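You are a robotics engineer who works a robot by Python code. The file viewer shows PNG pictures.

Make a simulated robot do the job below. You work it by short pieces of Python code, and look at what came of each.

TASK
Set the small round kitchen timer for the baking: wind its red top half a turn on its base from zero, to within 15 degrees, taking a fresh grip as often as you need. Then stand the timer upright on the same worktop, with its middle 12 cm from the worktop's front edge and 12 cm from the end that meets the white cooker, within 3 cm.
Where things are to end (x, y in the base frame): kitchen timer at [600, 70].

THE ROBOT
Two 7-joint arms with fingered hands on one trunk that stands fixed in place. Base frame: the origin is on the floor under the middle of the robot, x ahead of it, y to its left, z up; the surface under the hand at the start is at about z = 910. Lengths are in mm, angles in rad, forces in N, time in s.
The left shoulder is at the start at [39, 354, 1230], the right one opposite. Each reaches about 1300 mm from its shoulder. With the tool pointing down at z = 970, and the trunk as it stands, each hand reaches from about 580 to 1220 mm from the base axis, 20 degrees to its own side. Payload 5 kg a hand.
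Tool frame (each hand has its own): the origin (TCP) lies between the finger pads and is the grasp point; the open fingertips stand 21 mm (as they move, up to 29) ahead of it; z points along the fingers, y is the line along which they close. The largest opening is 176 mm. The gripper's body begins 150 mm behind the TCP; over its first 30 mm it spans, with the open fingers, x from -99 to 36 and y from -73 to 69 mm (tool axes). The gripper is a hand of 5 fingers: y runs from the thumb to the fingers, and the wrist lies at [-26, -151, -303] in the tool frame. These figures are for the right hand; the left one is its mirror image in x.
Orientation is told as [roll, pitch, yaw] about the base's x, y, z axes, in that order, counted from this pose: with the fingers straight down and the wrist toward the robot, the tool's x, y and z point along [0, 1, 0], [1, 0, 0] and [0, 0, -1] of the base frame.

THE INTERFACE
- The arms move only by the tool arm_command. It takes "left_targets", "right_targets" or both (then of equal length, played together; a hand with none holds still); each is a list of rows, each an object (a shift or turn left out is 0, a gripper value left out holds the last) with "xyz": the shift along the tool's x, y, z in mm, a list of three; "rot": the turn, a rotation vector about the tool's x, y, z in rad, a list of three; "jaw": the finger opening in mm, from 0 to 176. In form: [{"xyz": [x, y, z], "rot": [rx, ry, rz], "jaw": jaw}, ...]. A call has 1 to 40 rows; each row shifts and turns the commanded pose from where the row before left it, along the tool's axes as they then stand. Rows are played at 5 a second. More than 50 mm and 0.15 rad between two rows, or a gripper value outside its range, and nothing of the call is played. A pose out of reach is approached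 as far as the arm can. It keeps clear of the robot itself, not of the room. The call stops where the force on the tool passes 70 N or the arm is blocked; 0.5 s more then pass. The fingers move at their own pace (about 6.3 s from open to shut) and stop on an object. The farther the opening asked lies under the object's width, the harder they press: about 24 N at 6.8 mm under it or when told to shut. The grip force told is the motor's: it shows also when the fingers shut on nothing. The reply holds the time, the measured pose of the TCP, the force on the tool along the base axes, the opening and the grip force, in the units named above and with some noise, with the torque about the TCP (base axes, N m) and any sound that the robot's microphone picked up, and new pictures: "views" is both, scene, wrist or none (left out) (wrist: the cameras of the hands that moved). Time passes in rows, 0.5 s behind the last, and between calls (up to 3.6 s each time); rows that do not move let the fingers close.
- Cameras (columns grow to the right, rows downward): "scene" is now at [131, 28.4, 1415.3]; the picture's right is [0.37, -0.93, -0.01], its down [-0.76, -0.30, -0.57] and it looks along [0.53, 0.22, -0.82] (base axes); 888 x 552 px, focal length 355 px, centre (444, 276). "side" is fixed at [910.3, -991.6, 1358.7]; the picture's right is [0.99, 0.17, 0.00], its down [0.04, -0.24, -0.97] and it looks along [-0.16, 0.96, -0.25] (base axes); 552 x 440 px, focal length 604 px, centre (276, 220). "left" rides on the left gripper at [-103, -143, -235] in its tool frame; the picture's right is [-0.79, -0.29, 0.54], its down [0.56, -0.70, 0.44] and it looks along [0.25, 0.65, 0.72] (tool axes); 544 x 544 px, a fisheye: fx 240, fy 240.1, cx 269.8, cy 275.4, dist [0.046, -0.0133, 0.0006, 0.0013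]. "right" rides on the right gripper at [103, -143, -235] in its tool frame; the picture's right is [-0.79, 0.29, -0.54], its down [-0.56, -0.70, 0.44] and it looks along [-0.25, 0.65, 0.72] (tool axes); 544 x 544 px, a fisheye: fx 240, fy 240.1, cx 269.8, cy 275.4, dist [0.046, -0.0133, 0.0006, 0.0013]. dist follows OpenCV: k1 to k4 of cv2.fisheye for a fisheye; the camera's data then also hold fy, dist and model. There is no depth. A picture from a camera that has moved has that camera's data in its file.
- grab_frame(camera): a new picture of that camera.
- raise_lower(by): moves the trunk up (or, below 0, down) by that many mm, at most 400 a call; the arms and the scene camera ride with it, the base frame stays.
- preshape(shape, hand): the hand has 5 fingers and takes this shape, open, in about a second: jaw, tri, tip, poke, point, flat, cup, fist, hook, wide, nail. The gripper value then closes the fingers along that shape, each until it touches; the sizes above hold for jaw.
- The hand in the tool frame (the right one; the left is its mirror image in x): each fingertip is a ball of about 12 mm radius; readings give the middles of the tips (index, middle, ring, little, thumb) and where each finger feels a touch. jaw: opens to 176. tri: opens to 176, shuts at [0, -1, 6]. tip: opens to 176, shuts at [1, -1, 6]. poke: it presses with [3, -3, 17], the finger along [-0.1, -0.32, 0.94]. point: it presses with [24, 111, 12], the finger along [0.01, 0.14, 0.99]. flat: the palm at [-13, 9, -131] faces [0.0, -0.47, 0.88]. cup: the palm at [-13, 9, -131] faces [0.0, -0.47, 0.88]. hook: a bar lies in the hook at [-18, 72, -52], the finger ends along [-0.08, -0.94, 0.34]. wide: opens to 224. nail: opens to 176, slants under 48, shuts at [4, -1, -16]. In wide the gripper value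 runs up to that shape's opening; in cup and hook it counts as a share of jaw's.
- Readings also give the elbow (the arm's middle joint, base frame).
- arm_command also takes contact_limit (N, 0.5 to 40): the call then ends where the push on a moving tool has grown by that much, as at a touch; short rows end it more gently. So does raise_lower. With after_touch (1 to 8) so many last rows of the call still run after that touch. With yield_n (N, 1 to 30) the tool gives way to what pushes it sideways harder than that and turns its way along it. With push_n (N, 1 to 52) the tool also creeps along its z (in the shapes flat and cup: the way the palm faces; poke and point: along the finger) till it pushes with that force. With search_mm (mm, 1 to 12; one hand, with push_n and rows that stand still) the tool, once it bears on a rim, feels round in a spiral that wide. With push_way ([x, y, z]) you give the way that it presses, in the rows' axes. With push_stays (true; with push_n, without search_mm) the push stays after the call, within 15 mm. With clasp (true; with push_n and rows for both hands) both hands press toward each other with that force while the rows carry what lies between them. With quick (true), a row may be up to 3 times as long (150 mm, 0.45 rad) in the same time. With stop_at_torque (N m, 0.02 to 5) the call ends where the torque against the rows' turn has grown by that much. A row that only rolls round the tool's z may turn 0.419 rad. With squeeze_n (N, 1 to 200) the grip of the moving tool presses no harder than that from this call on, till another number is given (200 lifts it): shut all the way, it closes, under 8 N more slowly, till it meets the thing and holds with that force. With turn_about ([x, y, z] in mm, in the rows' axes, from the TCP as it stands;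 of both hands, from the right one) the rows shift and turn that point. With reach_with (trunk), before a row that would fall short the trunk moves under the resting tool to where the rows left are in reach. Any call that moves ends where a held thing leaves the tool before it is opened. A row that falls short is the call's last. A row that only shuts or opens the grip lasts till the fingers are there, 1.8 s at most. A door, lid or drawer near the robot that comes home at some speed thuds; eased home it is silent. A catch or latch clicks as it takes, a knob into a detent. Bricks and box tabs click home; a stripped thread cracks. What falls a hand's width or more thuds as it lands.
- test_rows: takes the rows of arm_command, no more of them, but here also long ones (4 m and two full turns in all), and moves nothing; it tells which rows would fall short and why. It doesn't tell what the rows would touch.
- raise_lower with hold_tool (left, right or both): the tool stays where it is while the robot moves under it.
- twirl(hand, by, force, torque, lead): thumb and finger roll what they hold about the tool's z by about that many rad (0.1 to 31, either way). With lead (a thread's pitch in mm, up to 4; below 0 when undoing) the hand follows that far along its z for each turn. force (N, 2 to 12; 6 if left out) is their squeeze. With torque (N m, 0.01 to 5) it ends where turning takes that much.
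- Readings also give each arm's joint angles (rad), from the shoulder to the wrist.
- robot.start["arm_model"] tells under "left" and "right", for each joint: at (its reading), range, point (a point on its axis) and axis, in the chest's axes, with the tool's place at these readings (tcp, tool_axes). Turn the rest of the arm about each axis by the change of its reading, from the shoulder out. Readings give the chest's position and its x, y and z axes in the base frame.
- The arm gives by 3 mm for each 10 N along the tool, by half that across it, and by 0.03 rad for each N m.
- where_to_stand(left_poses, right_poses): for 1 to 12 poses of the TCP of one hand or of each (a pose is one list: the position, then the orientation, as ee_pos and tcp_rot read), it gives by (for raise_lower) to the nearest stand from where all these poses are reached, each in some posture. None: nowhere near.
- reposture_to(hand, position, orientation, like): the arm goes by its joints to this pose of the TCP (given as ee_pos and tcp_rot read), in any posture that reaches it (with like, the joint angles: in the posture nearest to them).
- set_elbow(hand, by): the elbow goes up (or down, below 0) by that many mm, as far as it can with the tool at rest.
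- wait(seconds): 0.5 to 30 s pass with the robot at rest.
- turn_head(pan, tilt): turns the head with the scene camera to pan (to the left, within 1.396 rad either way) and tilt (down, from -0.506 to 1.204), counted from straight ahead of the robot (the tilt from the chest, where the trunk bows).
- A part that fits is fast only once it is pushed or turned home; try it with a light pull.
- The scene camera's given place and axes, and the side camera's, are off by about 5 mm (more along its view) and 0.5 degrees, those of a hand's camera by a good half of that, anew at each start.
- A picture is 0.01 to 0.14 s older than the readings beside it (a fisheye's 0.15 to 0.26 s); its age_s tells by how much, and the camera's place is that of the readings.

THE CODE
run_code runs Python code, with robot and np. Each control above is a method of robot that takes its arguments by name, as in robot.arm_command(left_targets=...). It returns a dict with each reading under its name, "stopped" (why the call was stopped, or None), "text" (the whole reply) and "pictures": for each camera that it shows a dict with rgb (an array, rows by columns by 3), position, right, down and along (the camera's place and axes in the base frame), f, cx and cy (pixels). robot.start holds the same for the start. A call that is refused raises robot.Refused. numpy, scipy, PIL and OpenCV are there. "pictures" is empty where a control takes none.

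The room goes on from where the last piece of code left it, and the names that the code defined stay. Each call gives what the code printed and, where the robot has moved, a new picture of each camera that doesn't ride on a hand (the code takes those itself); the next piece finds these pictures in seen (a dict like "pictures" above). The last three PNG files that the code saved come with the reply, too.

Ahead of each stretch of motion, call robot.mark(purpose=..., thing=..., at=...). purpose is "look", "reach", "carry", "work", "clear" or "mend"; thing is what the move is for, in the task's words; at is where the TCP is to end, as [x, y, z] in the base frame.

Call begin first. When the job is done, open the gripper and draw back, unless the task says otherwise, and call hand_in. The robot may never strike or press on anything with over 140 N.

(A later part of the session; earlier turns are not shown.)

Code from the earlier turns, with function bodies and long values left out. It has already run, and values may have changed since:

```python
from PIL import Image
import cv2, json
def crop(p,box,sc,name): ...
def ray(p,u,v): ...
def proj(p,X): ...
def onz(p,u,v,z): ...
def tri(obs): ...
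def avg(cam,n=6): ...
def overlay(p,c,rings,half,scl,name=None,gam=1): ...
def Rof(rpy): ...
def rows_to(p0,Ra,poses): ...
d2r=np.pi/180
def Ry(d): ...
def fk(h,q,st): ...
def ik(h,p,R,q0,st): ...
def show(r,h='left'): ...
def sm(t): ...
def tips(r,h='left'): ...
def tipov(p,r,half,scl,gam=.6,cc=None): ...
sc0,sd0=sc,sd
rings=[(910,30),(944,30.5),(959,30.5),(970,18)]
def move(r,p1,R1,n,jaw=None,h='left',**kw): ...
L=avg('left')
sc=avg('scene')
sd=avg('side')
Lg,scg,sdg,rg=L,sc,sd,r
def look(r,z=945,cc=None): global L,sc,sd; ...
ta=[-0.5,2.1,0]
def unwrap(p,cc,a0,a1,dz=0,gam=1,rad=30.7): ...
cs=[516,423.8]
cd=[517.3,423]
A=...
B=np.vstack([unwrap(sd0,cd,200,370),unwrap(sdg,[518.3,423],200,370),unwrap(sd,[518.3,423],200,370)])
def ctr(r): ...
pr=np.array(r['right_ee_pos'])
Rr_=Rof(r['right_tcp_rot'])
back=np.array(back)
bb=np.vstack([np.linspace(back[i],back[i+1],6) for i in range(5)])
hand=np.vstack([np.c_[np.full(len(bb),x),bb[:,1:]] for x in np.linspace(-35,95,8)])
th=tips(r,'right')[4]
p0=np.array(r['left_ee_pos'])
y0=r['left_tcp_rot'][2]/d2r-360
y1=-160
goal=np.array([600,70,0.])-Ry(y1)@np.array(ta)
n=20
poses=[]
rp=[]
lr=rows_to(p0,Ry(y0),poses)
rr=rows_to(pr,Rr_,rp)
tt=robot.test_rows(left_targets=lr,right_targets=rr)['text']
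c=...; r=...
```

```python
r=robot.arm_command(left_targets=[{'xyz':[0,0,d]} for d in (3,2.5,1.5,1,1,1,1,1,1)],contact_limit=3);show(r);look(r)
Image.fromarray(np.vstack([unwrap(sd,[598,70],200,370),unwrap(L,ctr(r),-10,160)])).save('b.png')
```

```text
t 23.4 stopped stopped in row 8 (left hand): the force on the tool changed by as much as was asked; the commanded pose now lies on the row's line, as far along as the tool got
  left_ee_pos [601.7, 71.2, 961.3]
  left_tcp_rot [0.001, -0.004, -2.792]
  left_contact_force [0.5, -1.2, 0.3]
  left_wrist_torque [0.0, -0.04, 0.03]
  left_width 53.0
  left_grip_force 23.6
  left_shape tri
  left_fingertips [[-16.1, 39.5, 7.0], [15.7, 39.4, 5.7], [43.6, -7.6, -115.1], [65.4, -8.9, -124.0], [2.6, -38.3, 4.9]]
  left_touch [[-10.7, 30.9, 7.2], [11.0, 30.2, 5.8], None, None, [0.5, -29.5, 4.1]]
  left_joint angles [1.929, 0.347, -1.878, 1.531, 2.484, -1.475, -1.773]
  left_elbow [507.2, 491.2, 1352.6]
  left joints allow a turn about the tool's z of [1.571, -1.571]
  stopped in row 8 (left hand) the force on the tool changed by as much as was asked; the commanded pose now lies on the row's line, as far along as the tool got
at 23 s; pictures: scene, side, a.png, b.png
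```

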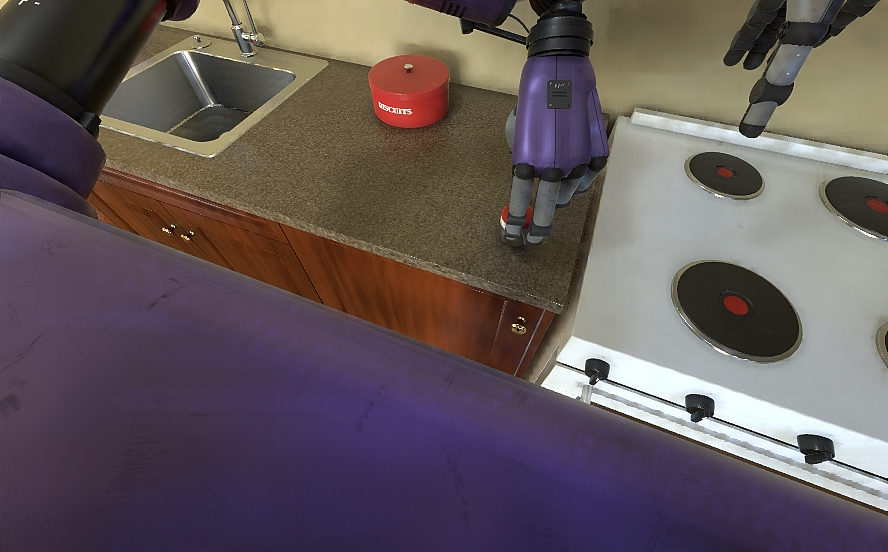

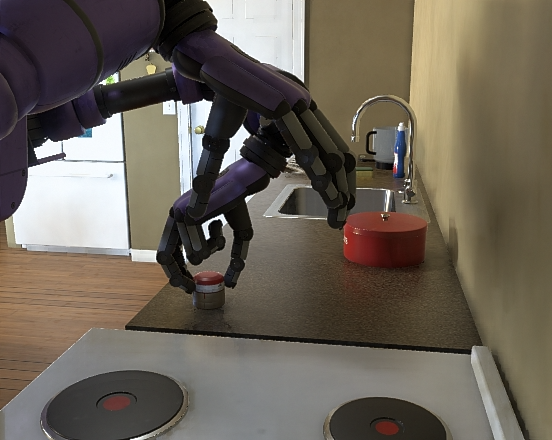

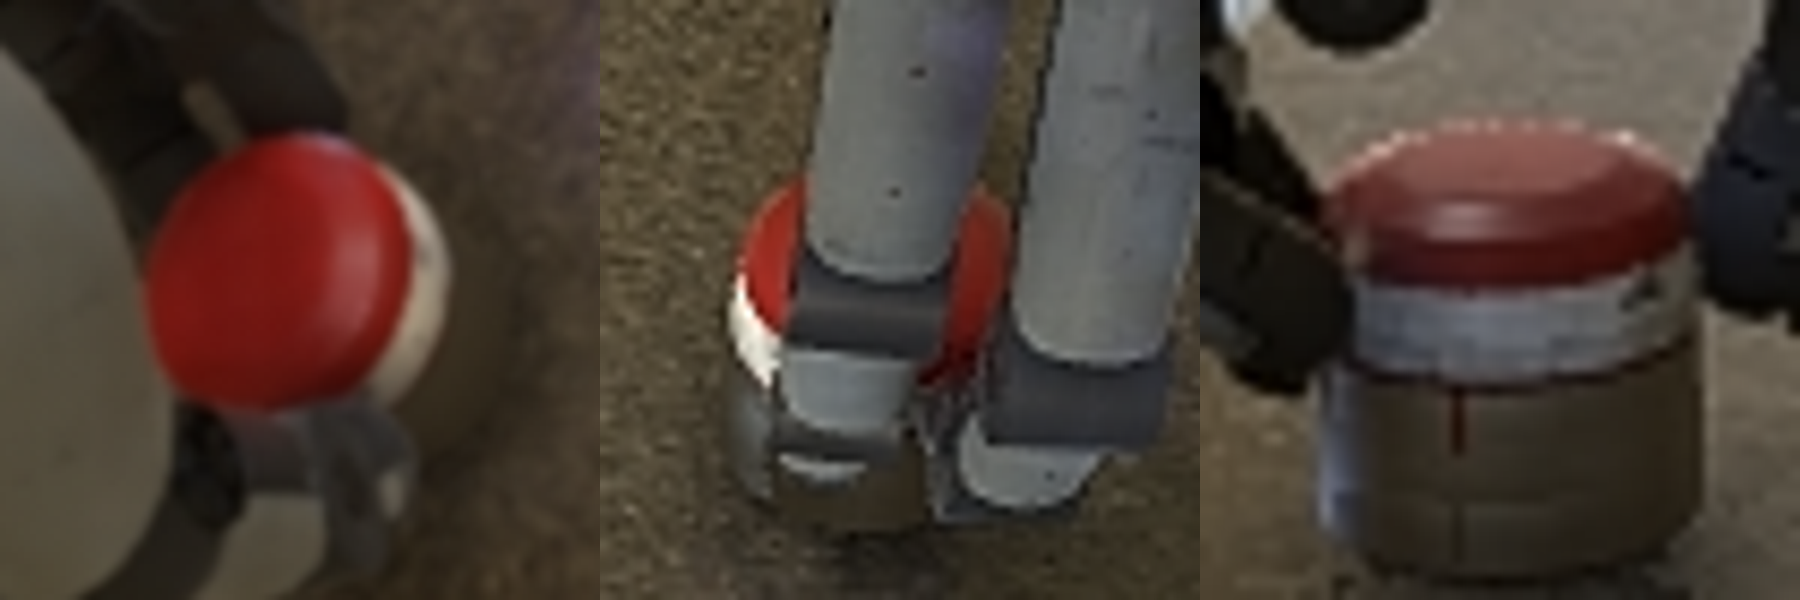

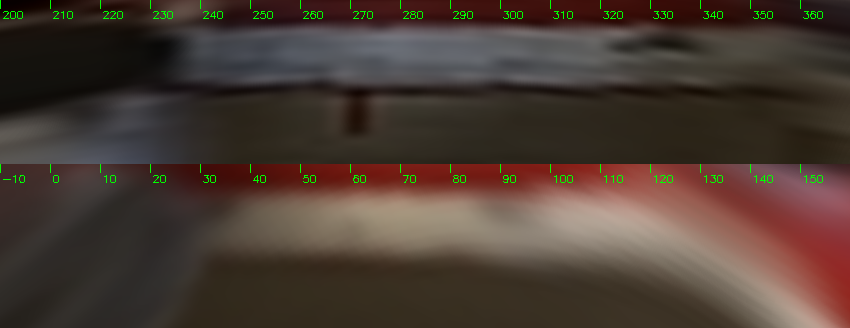

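```python
p0=np.array(r['left_ee_pos']);Ra=Rof(r['left_tcp_rot']);n=10
poses=[(p0+np.array([0,110*sm(np.clip((i/n-.35)/.65,0,1)),140*sm(i/n)]),Ra,105) for i in range(1,n+1)]
rows=[{'jaw':85}]+rows_to(p0,Ra,poses)
tt=robot.test_rows(left_targets=rows)['text'];print(tt)
if tt.startswith('every'):
    robot.mark(purpose='clear',thing='kitchen timer',at=[float(x) for x in poses[-1][0]])
    r=robot.arm_command(left_targets=rows);show(r);look(r)
    Image.fromarray(np.vstack([unwrap(sd,[598,70],200,370),unwrap(sc,[594,70],100,270),unwrap(L,c,0,170)])).save('b.png')
    Image.fromarray(np.hstack([overlay(sc,c,rings,30,10),overlay(sd,c,rings,30,10),overlay(L,c,rings,30,10,gam=.6)])).save('c.png')
```

```text
every row is in reach
left fingertips at the last pose, as now bent (base frame): [[560.0, 182.0, 1093.0], [572.0, 152.0, 1094.0], [626.0, 142.0, 1215.0], [634.0, 123.0, 1224.0], [640.0, 192.0, 1095.0]]
t 27.2 stopped None
  left_ee_pos [601.9, 180.1, 1100.3]
  left_tcp_rot [0.001, -0.005, -2.792]
  left_contact_force [0.0, 0.8, 0.1]
  left_wrist_torque [-0.06, 0.01, 0.0]
  left_width 101.8
  left_grip_force 0.0
  left_shape tri
  left_fingertips [[-14.9, 65.1, 6.5], [14.3, 64.2, 6.2], [43.4, -12.2, -97.6], [63.9, -14.4, -109.2], [-0.1, -66.7, 5.2]]
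  left_joint angles [2.079, 0.527, -1.824, 1.567, 2.566, -1.686, -1.775]
  left_elbow [451.3, 571.1, 1410.6]
  left joints allow a turn about the tool's z of [1.396, -5.061]
at 27 s; pictures: scene, side, a.png, b.png, c.png
```

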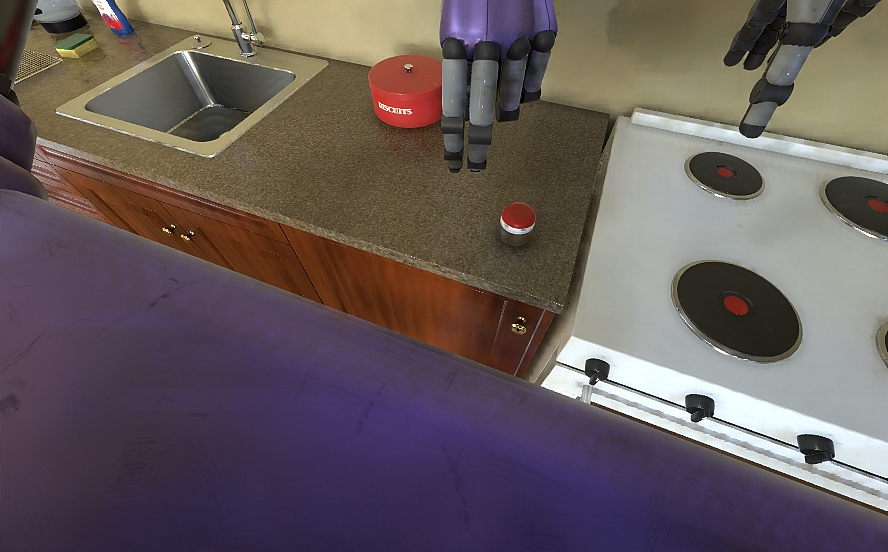

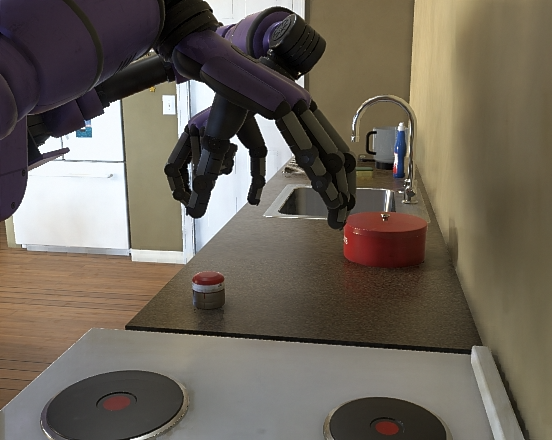

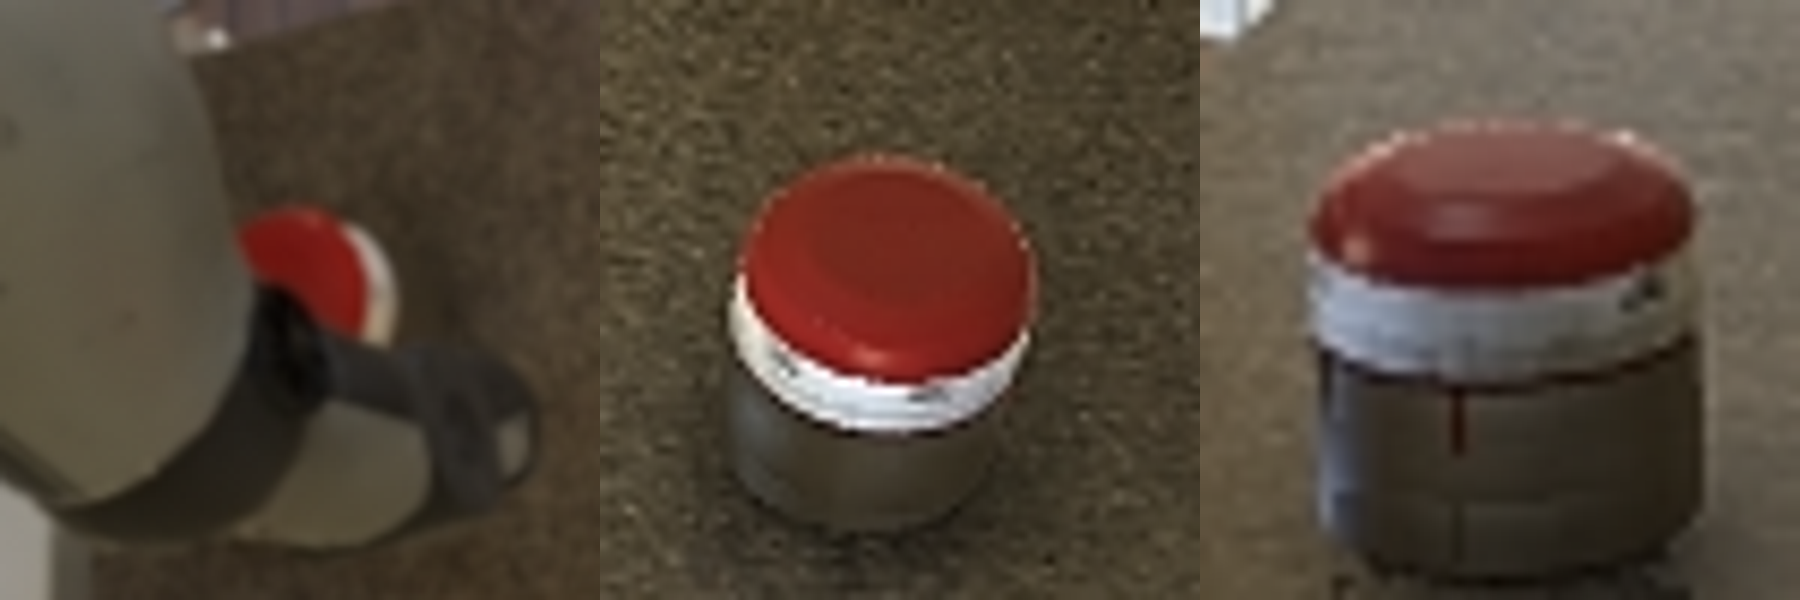

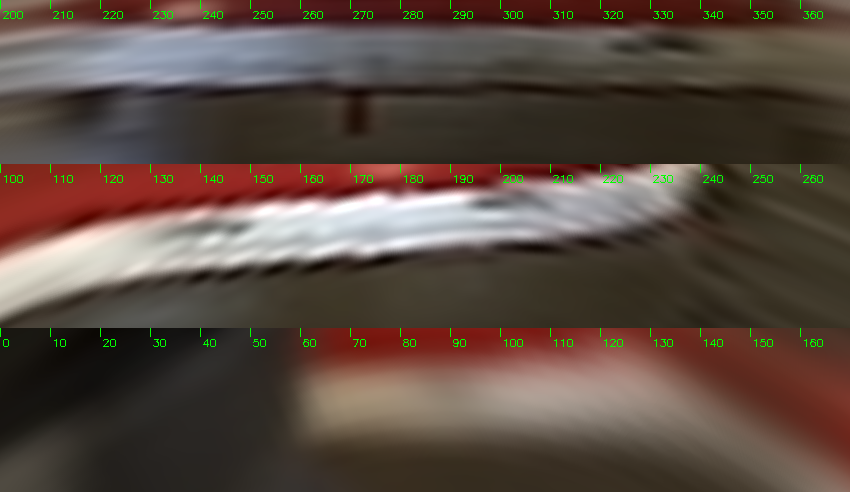

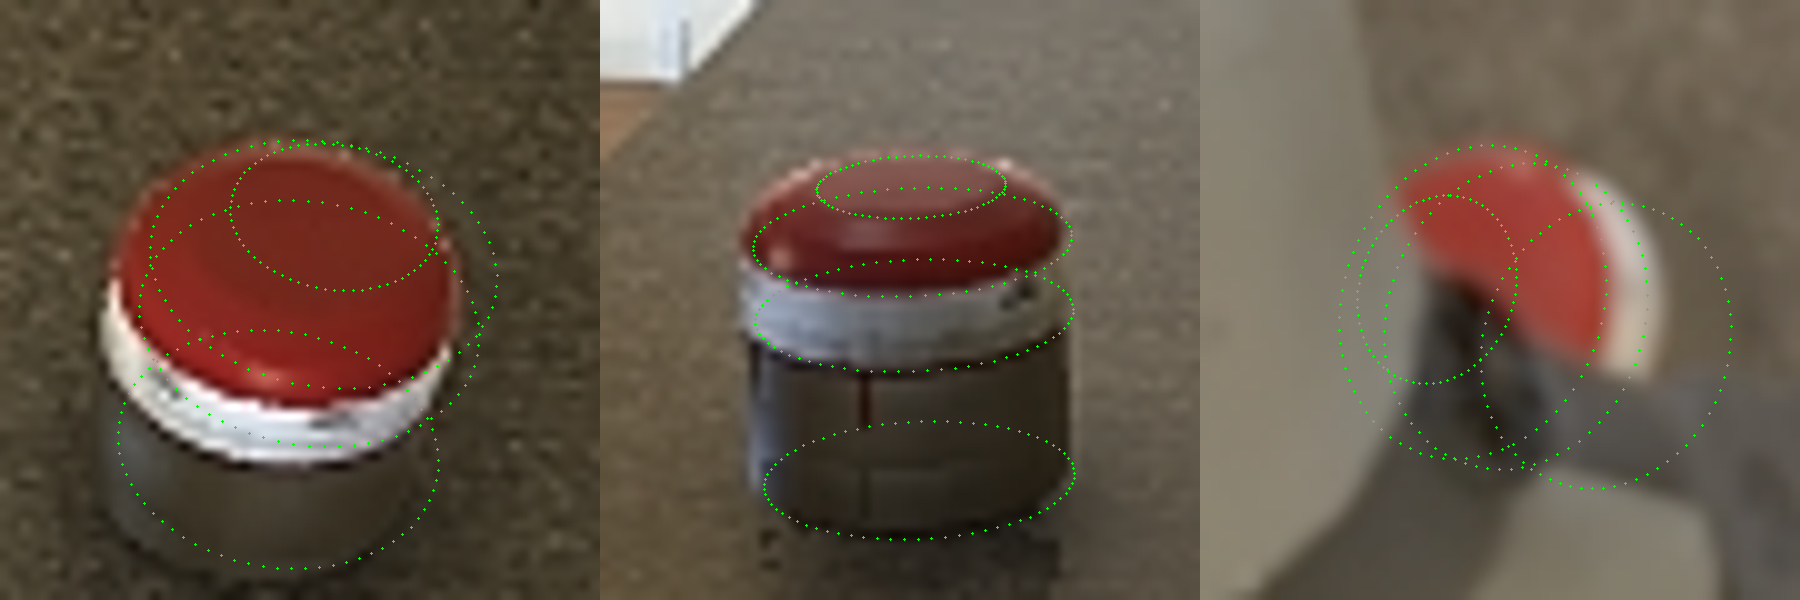

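Request:
hand_in()

```text
Handed in.
```

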